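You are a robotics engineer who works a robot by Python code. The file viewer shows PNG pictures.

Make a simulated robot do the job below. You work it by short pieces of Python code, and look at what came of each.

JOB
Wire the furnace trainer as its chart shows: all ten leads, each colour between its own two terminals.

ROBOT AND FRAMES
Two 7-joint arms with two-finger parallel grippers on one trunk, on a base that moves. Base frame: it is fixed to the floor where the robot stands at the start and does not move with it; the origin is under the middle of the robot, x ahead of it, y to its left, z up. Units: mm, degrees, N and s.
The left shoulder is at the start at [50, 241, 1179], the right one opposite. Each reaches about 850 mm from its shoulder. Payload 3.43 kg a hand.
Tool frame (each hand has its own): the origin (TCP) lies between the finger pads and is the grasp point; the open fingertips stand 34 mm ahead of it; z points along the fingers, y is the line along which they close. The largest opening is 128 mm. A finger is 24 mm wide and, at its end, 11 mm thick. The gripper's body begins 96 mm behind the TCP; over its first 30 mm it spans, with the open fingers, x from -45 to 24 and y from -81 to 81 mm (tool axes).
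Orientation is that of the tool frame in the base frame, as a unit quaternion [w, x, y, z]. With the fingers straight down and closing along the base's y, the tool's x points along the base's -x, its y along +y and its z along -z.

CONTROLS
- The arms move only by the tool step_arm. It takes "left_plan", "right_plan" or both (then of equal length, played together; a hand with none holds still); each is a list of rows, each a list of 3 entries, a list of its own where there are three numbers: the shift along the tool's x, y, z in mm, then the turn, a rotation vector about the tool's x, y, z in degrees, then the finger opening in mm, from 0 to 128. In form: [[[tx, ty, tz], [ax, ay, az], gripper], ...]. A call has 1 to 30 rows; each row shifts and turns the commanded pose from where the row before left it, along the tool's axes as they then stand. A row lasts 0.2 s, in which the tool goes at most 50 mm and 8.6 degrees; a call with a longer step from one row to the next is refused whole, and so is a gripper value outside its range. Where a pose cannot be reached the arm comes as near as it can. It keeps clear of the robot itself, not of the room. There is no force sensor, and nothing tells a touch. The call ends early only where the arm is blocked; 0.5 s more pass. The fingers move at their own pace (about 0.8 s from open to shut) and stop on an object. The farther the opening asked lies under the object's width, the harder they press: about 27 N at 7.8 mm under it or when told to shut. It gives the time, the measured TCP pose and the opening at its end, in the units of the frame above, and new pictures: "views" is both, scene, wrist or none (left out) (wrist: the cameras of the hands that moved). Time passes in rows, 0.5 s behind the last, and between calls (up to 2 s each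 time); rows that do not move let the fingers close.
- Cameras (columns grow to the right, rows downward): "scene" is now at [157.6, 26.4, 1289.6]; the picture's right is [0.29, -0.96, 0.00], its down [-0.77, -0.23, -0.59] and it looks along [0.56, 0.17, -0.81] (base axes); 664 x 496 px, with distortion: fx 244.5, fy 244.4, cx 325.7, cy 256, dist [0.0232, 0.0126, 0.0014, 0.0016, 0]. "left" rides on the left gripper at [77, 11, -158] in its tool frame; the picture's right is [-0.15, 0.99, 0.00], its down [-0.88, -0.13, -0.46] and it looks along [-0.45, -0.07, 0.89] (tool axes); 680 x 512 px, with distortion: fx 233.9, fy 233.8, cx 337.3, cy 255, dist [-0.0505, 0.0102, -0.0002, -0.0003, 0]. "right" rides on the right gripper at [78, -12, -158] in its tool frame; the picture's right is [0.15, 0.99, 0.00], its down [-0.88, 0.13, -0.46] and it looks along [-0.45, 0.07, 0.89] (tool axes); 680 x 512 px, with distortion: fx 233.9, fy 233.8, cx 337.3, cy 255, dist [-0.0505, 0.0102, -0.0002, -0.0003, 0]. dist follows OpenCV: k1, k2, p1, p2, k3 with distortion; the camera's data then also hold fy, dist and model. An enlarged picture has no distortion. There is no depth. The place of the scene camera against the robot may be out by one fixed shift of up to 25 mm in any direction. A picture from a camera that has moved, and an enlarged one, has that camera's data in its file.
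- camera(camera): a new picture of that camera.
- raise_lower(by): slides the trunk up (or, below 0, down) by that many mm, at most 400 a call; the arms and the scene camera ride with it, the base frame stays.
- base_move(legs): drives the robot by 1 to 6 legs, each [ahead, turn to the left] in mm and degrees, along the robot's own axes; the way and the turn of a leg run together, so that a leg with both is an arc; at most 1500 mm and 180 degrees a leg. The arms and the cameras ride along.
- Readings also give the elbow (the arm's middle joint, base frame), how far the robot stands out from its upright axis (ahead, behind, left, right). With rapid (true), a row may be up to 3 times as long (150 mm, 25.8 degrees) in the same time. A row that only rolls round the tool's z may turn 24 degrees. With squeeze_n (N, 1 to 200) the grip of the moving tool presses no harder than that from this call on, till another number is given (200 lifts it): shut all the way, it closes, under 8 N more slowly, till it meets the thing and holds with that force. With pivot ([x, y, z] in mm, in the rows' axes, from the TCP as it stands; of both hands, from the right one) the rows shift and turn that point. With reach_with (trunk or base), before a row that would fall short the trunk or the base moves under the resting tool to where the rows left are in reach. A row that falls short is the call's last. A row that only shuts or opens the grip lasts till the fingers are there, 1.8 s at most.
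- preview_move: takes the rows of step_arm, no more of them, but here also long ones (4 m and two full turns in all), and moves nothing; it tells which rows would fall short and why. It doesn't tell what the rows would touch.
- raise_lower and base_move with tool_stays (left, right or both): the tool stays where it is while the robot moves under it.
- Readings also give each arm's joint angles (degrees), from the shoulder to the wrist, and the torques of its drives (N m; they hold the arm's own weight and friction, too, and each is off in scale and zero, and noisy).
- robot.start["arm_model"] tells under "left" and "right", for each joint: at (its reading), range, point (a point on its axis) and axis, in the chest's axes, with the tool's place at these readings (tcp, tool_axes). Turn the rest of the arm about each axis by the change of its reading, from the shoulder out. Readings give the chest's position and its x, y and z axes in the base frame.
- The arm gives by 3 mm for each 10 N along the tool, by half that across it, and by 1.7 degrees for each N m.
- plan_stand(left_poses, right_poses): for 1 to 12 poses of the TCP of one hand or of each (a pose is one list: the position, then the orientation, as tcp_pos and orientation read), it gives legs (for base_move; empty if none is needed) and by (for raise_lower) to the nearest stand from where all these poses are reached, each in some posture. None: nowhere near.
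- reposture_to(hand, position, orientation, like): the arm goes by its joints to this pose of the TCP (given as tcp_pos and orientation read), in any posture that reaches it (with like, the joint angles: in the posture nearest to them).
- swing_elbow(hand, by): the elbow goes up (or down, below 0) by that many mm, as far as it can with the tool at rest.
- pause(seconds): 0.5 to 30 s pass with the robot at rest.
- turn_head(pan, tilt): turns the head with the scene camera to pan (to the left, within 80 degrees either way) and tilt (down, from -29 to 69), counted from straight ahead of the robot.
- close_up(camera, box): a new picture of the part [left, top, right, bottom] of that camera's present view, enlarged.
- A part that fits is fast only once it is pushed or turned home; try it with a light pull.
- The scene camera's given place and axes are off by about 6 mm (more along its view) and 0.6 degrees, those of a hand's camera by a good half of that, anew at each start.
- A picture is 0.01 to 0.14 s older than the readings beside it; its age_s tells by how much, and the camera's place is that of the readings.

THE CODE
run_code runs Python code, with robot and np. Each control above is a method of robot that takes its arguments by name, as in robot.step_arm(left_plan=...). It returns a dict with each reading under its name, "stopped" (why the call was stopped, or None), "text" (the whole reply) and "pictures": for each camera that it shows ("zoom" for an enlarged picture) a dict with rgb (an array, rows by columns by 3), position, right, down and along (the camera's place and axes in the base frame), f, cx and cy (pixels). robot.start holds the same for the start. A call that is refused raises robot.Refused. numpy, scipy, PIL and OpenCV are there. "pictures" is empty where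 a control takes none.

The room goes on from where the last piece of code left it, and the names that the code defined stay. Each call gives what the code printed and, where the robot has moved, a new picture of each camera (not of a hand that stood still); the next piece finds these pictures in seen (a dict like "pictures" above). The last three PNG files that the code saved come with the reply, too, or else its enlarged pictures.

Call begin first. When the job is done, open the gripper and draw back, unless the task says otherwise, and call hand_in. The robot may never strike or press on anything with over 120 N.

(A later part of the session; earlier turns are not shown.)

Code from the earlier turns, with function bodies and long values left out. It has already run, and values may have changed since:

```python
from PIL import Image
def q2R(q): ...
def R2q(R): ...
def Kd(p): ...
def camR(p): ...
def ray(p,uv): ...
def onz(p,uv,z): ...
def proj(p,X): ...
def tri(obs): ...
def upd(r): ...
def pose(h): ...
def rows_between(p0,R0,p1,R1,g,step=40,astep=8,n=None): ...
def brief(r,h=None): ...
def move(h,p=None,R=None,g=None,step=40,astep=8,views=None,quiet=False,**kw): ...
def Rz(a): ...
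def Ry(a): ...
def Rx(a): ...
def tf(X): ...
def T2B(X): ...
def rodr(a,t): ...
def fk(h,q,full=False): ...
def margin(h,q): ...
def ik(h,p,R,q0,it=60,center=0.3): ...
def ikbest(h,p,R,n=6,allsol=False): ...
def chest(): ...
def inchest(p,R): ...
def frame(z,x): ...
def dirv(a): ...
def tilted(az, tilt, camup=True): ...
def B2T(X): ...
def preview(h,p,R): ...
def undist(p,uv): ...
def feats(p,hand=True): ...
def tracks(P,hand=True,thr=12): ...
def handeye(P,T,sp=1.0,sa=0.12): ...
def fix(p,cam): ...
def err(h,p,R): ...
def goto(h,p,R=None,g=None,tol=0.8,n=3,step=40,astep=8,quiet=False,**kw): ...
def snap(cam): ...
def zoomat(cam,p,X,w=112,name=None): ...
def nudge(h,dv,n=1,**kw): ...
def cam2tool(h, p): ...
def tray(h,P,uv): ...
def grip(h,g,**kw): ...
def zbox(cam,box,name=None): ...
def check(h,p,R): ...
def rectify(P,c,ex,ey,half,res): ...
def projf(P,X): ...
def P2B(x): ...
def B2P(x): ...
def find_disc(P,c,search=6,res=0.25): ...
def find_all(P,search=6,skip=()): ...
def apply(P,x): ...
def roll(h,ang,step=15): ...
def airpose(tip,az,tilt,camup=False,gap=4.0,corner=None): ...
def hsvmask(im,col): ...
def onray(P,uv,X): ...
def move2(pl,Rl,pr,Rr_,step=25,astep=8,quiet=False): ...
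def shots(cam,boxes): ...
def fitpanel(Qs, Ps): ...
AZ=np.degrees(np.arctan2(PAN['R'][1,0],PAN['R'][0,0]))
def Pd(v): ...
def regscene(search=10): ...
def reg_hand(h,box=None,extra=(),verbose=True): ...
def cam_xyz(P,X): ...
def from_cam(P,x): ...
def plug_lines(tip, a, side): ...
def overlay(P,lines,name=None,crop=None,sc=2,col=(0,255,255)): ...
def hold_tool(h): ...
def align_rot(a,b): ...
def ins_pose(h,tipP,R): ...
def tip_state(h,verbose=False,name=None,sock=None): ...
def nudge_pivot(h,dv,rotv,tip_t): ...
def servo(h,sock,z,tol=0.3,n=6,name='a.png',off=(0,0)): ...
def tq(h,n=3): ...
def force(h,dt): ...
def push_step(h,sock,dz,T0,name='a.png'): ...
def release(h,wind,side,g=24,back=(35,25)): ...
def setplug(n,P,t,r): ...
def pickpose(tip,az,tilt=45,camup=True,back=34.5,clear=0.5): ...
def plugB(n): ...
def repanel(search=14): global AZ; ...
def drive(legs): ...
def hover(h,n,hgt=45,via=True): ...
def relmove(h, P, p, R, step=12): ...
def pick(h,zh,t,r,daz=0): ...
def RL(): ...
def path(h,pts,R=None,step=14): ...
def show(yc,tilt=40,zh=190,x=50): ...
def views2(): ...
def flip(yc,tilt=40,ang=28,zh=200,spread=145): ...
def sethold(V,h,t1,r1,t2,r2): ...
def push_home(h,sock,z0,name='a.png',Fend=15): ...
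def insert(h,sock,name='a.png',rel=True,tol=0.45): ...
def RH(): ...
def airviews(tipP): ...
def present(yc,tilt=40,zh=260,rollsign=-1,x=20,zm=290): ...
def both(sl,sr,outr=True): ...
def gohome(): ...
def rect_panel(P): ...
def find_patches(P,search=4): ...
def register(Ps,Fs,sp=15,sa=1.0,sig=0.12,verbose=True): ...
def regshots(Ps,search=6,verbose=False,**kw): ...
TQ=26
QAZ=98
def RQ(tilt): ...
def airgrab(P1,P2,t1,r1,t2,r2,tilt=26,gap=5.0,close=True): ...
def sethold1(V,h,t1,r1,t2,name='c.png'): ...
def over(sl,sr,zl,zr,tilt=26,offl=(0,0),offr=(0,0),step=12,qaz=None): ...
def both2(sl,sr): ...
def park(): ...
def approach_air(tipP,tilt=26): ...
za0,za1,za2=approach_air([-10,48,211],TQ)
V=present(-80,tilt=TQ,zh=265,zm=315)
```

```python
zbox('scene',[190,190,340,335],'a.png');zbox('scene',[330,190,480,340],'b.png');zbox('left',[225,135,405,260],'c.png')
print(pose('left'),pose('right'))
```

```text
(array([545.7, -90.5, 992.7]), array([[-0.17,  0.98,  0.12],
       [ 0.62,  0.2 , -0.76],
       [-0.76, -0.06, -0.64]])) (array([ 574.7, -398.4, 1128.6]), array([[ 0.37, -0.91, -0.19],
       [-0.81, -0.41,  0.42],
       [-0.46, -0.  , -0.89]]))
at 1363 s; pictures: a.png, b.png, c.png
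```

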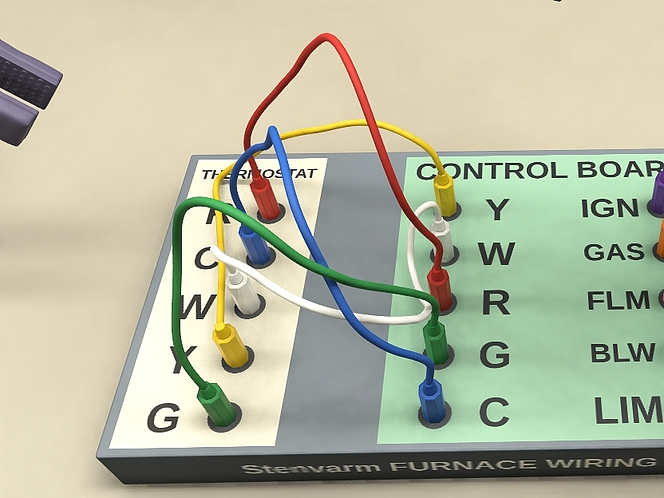

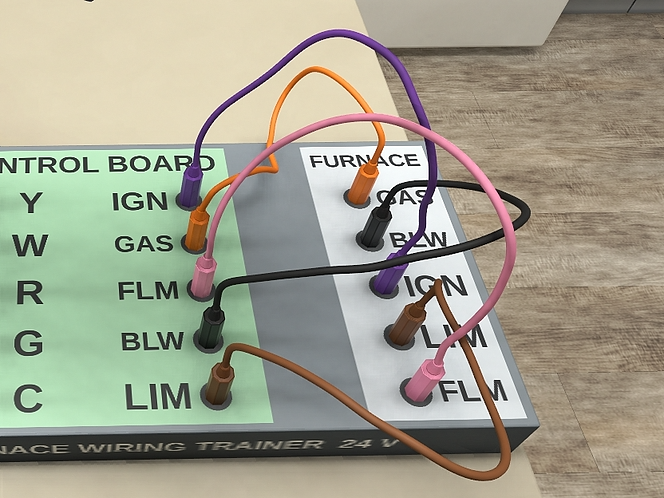

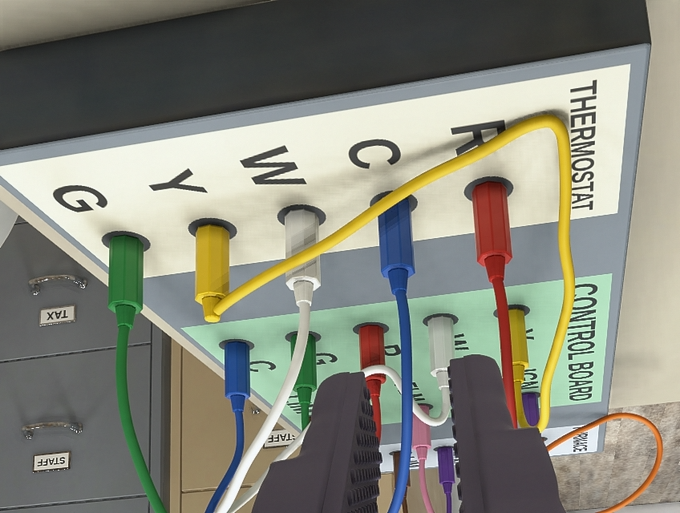

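```python
print(B2P(pose('left')[0]),B2P(pose('right')[0]),AZ,QAZ)
```

```text
[ 60.69 304.19 132.87] [  1.81   0.58 268.77] 16.35703108635023 98
at 1363 s; pictures: none, as the robot has not moved
```

```python
move2(P2B([0,350,300]),tilted(AZ-90,45,False),P2B([-20,-200,330]),RQ(35))
move('right',P2B([-20,-350,300]),RQ(40),step=25)
r=robot.camera(camera='scene');Image.fromarray(r['pictures']['scene']['rgb']).save('a.png')
print(r['text'][:1200])
```

```text
left [474.5, -65.2, 1159.5] [0.309, 0.55, 0.741, -0.23] g 21.0 j [97.9, 73.5, -74.0, 84.6, -45.4, 98.1, 115.4]
right [611.2, -597.7, 1192.2] [-0.162, 0.802, -0.517, -0.252] g 21.2 j [117.9, 59.1, -91.0, 91.8, -43.4, 94.0, 124.2]
right [651.5, -739.3, 1157.6] [-0.185, 0.79, -0.509, -0.288] g 21.2 j [114.3, 70.0, -93.7, 75.7, -44.3, 107.4, 101.5]
taken
at 1367 s; pictures: scene, right, left, a.png
```

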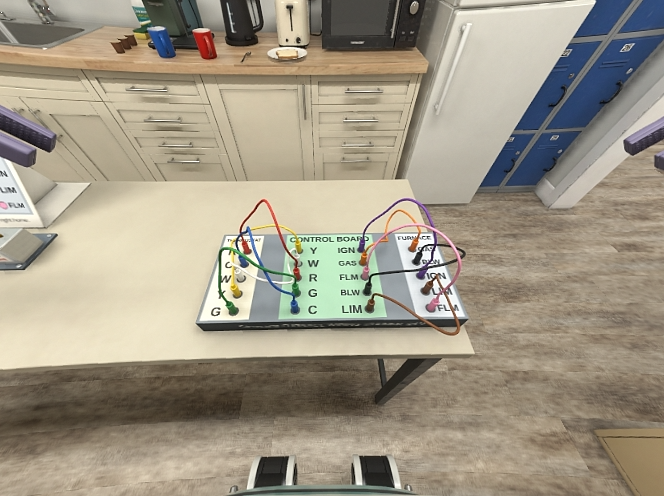

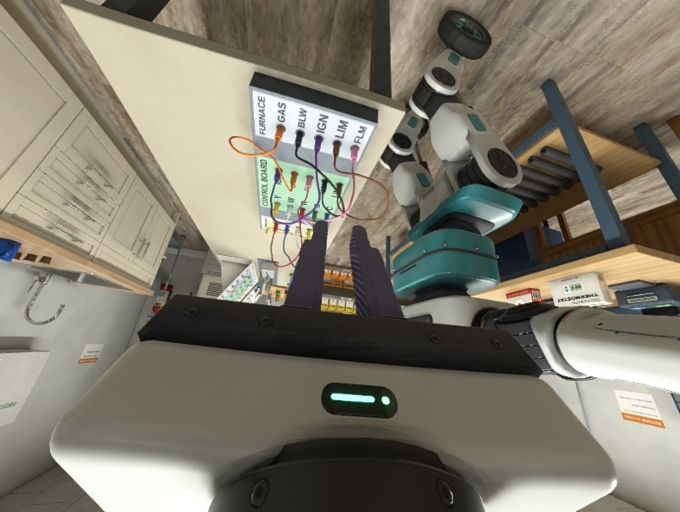

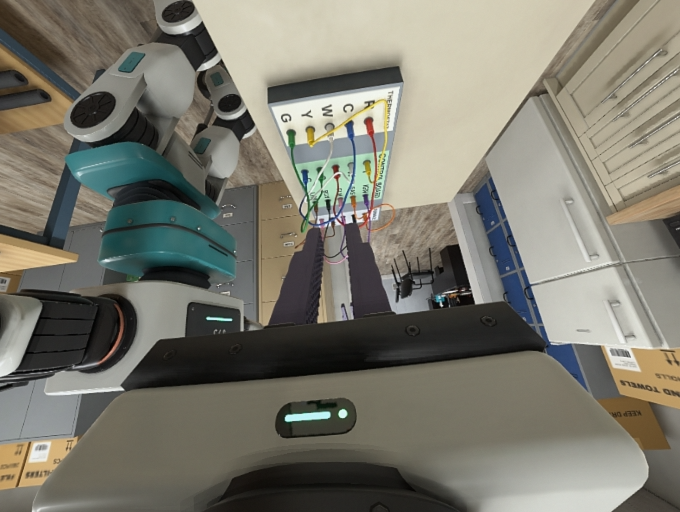

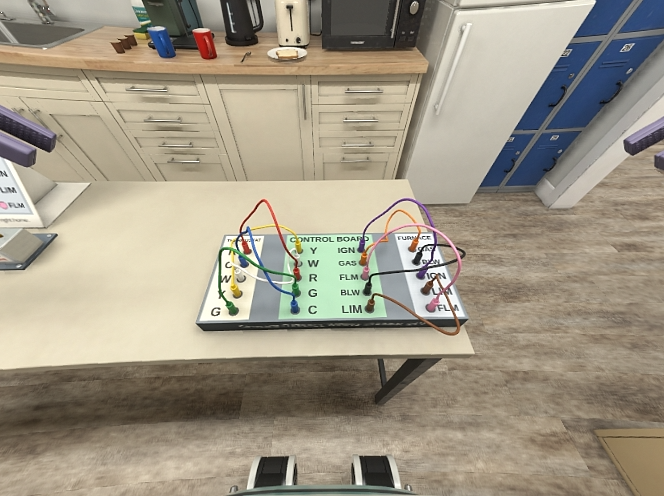

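```python
move('right',P2B([-10,-390,190]),RQ(45),step=20)
zbox('right',[255,110,395,215],'a.png')
zbox('right',[265,165,365,240],'b.png')
zbox('left',[275,105,395,195],'c.png')
```

```text
right [676.0, -777.0, 1051.7] [-0.208, 0.777, -0.5, -0.322] g 21.2 j [99.7, 72.3, -96.7, 67.9, -43.6, 101.7, 83.0]
at 1370 s; pictures: scene, right, a.png, b.png, c.png
```

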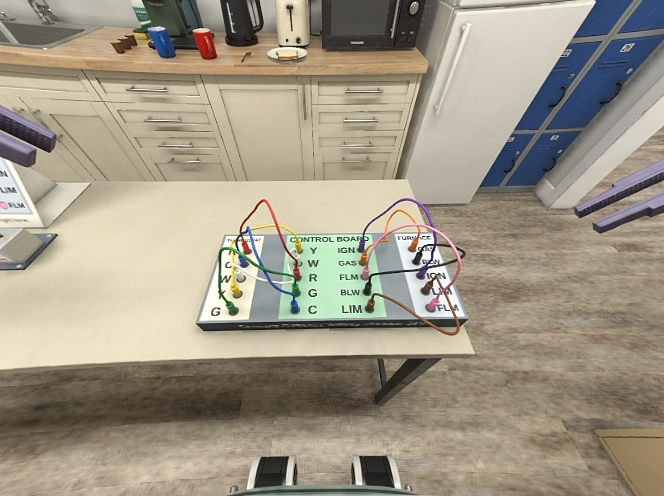

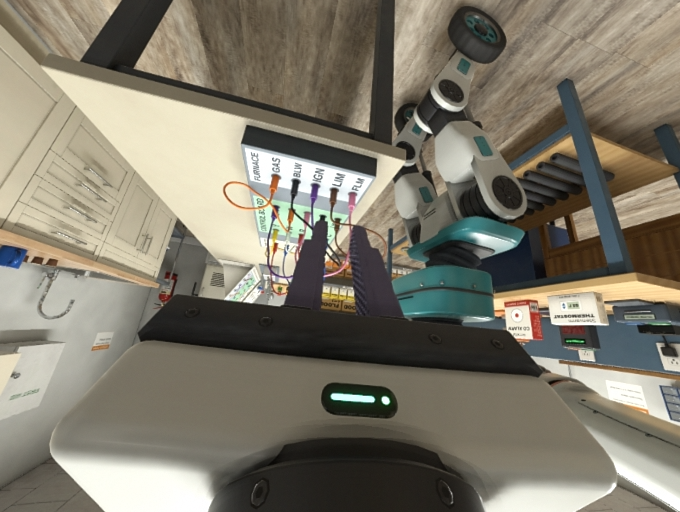

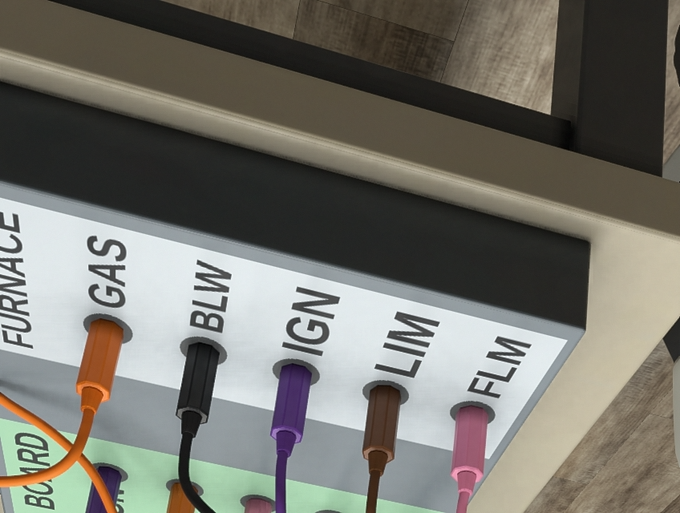

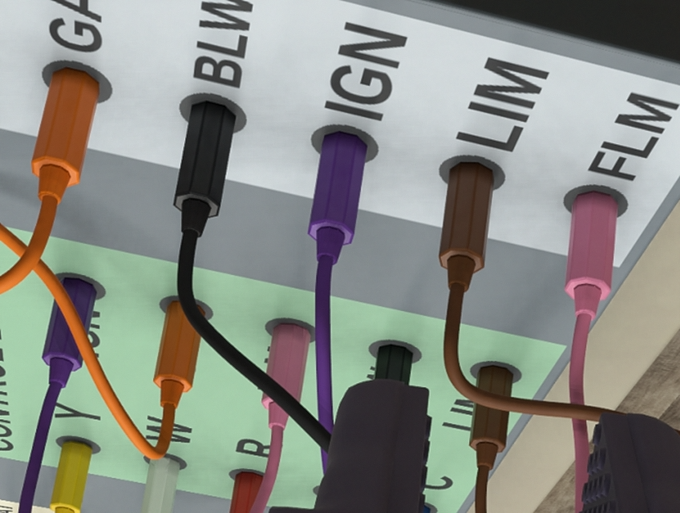

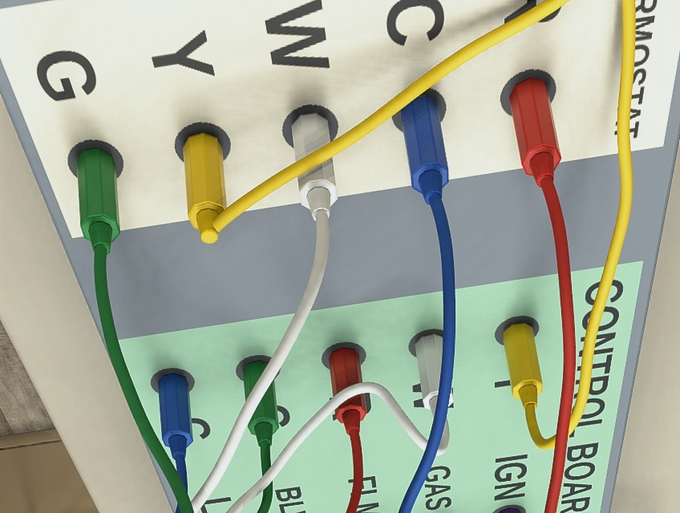

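```python
move2(P2B([-90,350,380]),None,P2B([-60,-390,300]),RQ(40),step=20)
grip('left',128);grip('right',128)
r=robot.turn_head(pan=55,tilt=40)
Image.fromarray(r['pictures']['scene']['rgb']).save('a.png')
```

```text
left [389.4, -88.9, 1239.1] [0.31, 0.55, 0.741, -0.229] g 21.0 j [106.4, 80.6, -66.4, 93.9, -38.4, 106.3, 129.7]
right [623.3, -789.1, 1160.3] [-0.187, 0.789, -0.511, -0.287] g 21.2 j [114.0, 77.9, -90.3, 78.5, -46.2, 112.6, 100.0]
at 1376 s; pictures: scene, right, left, a.png
```

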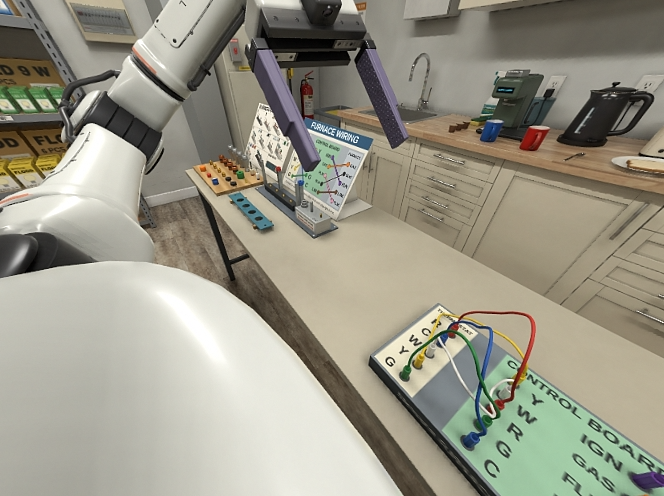

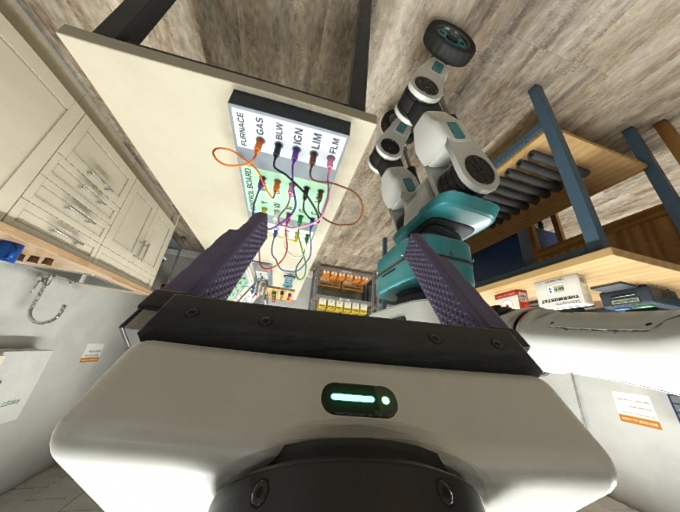

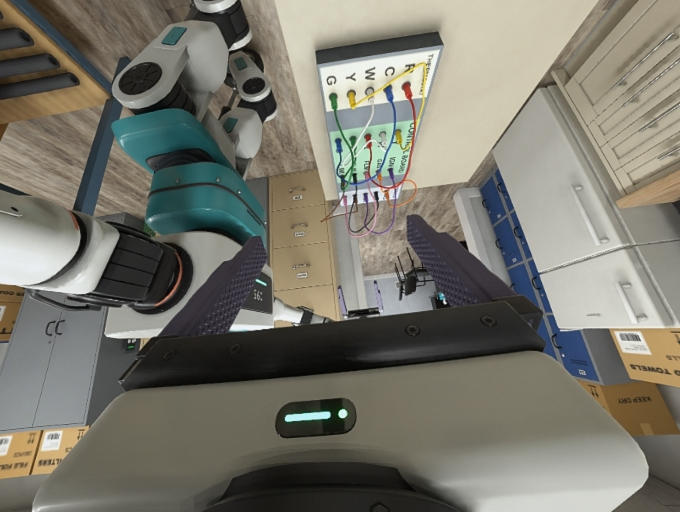

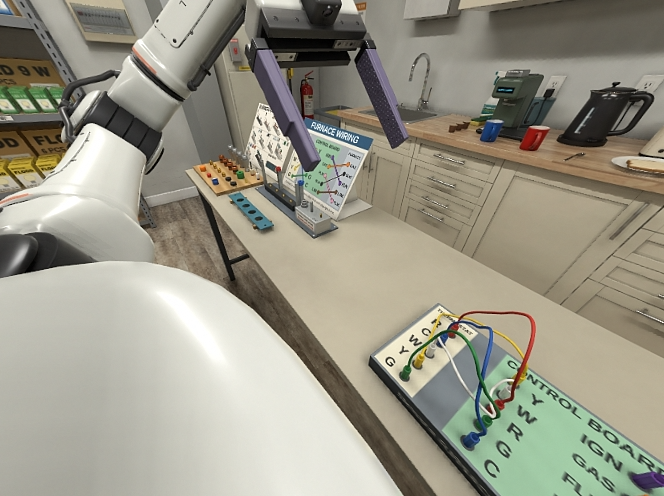

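```python
move('left',pose('left')[0]+[0,0,70],step=15)
zbox('scene',[270,110,400,225],'a.png')
robot.turn_head(pan=-10,tilt=54)
robot.pause(seconds=5)
r=robot.camera(camera='scene')
p=r['pictures']['scene']
c=P2B([0,0,20])-np.array(p['position']);u=p['cx']+p['f']*c@np.array(p['right'])/(c@np.array(p['along']));v=p['cy']+p['f']*c@np.array(p['down'])/(c@np.array(p['along']))
print(u,v)
zbox('scene',[int(u-160),int(v-120),int(u+160),int(v+120)],'b.png')
```

```text
left [387.7, -88.8, 1308.2] [0.305, 0.551, 0.742, -0.228] g 128.2 j [116.1, 70.4, -63.8, 81.8, -38.1, 115.5, 138.5]
303.0725171603853 265.45848441475954
at 1384 s; pictures: scene, left, a.png, b.png
```

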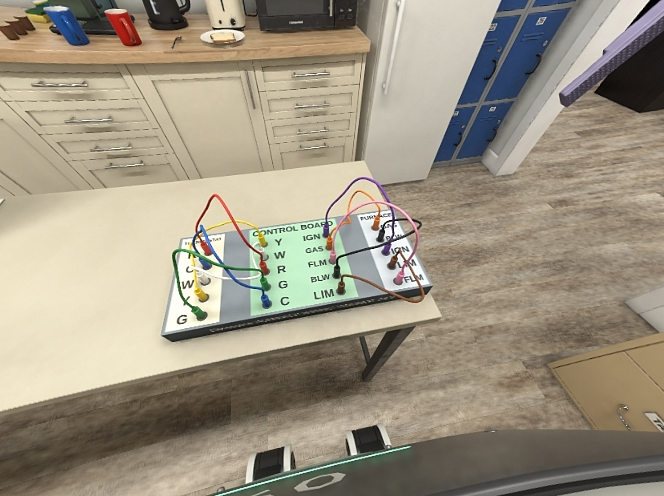

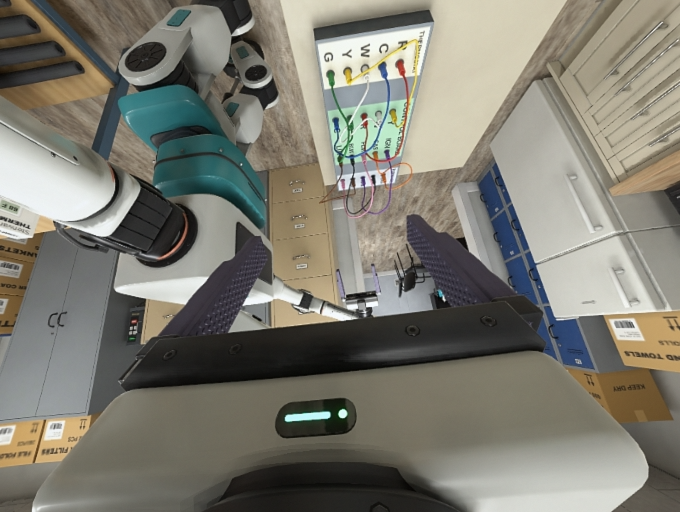

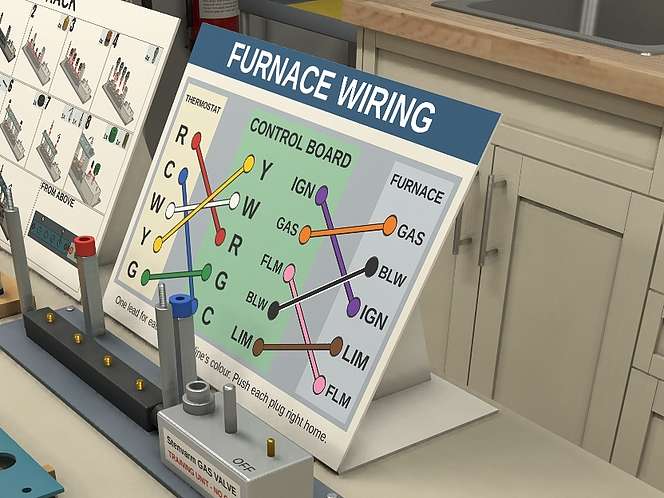

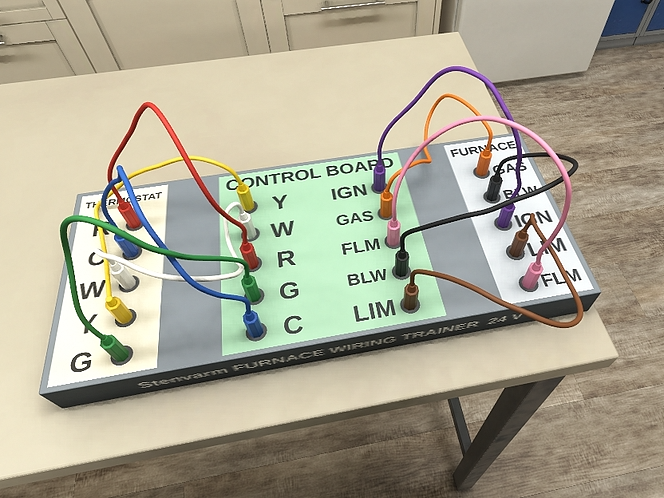

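Request:
hand_in()

```text
Handed in.
```

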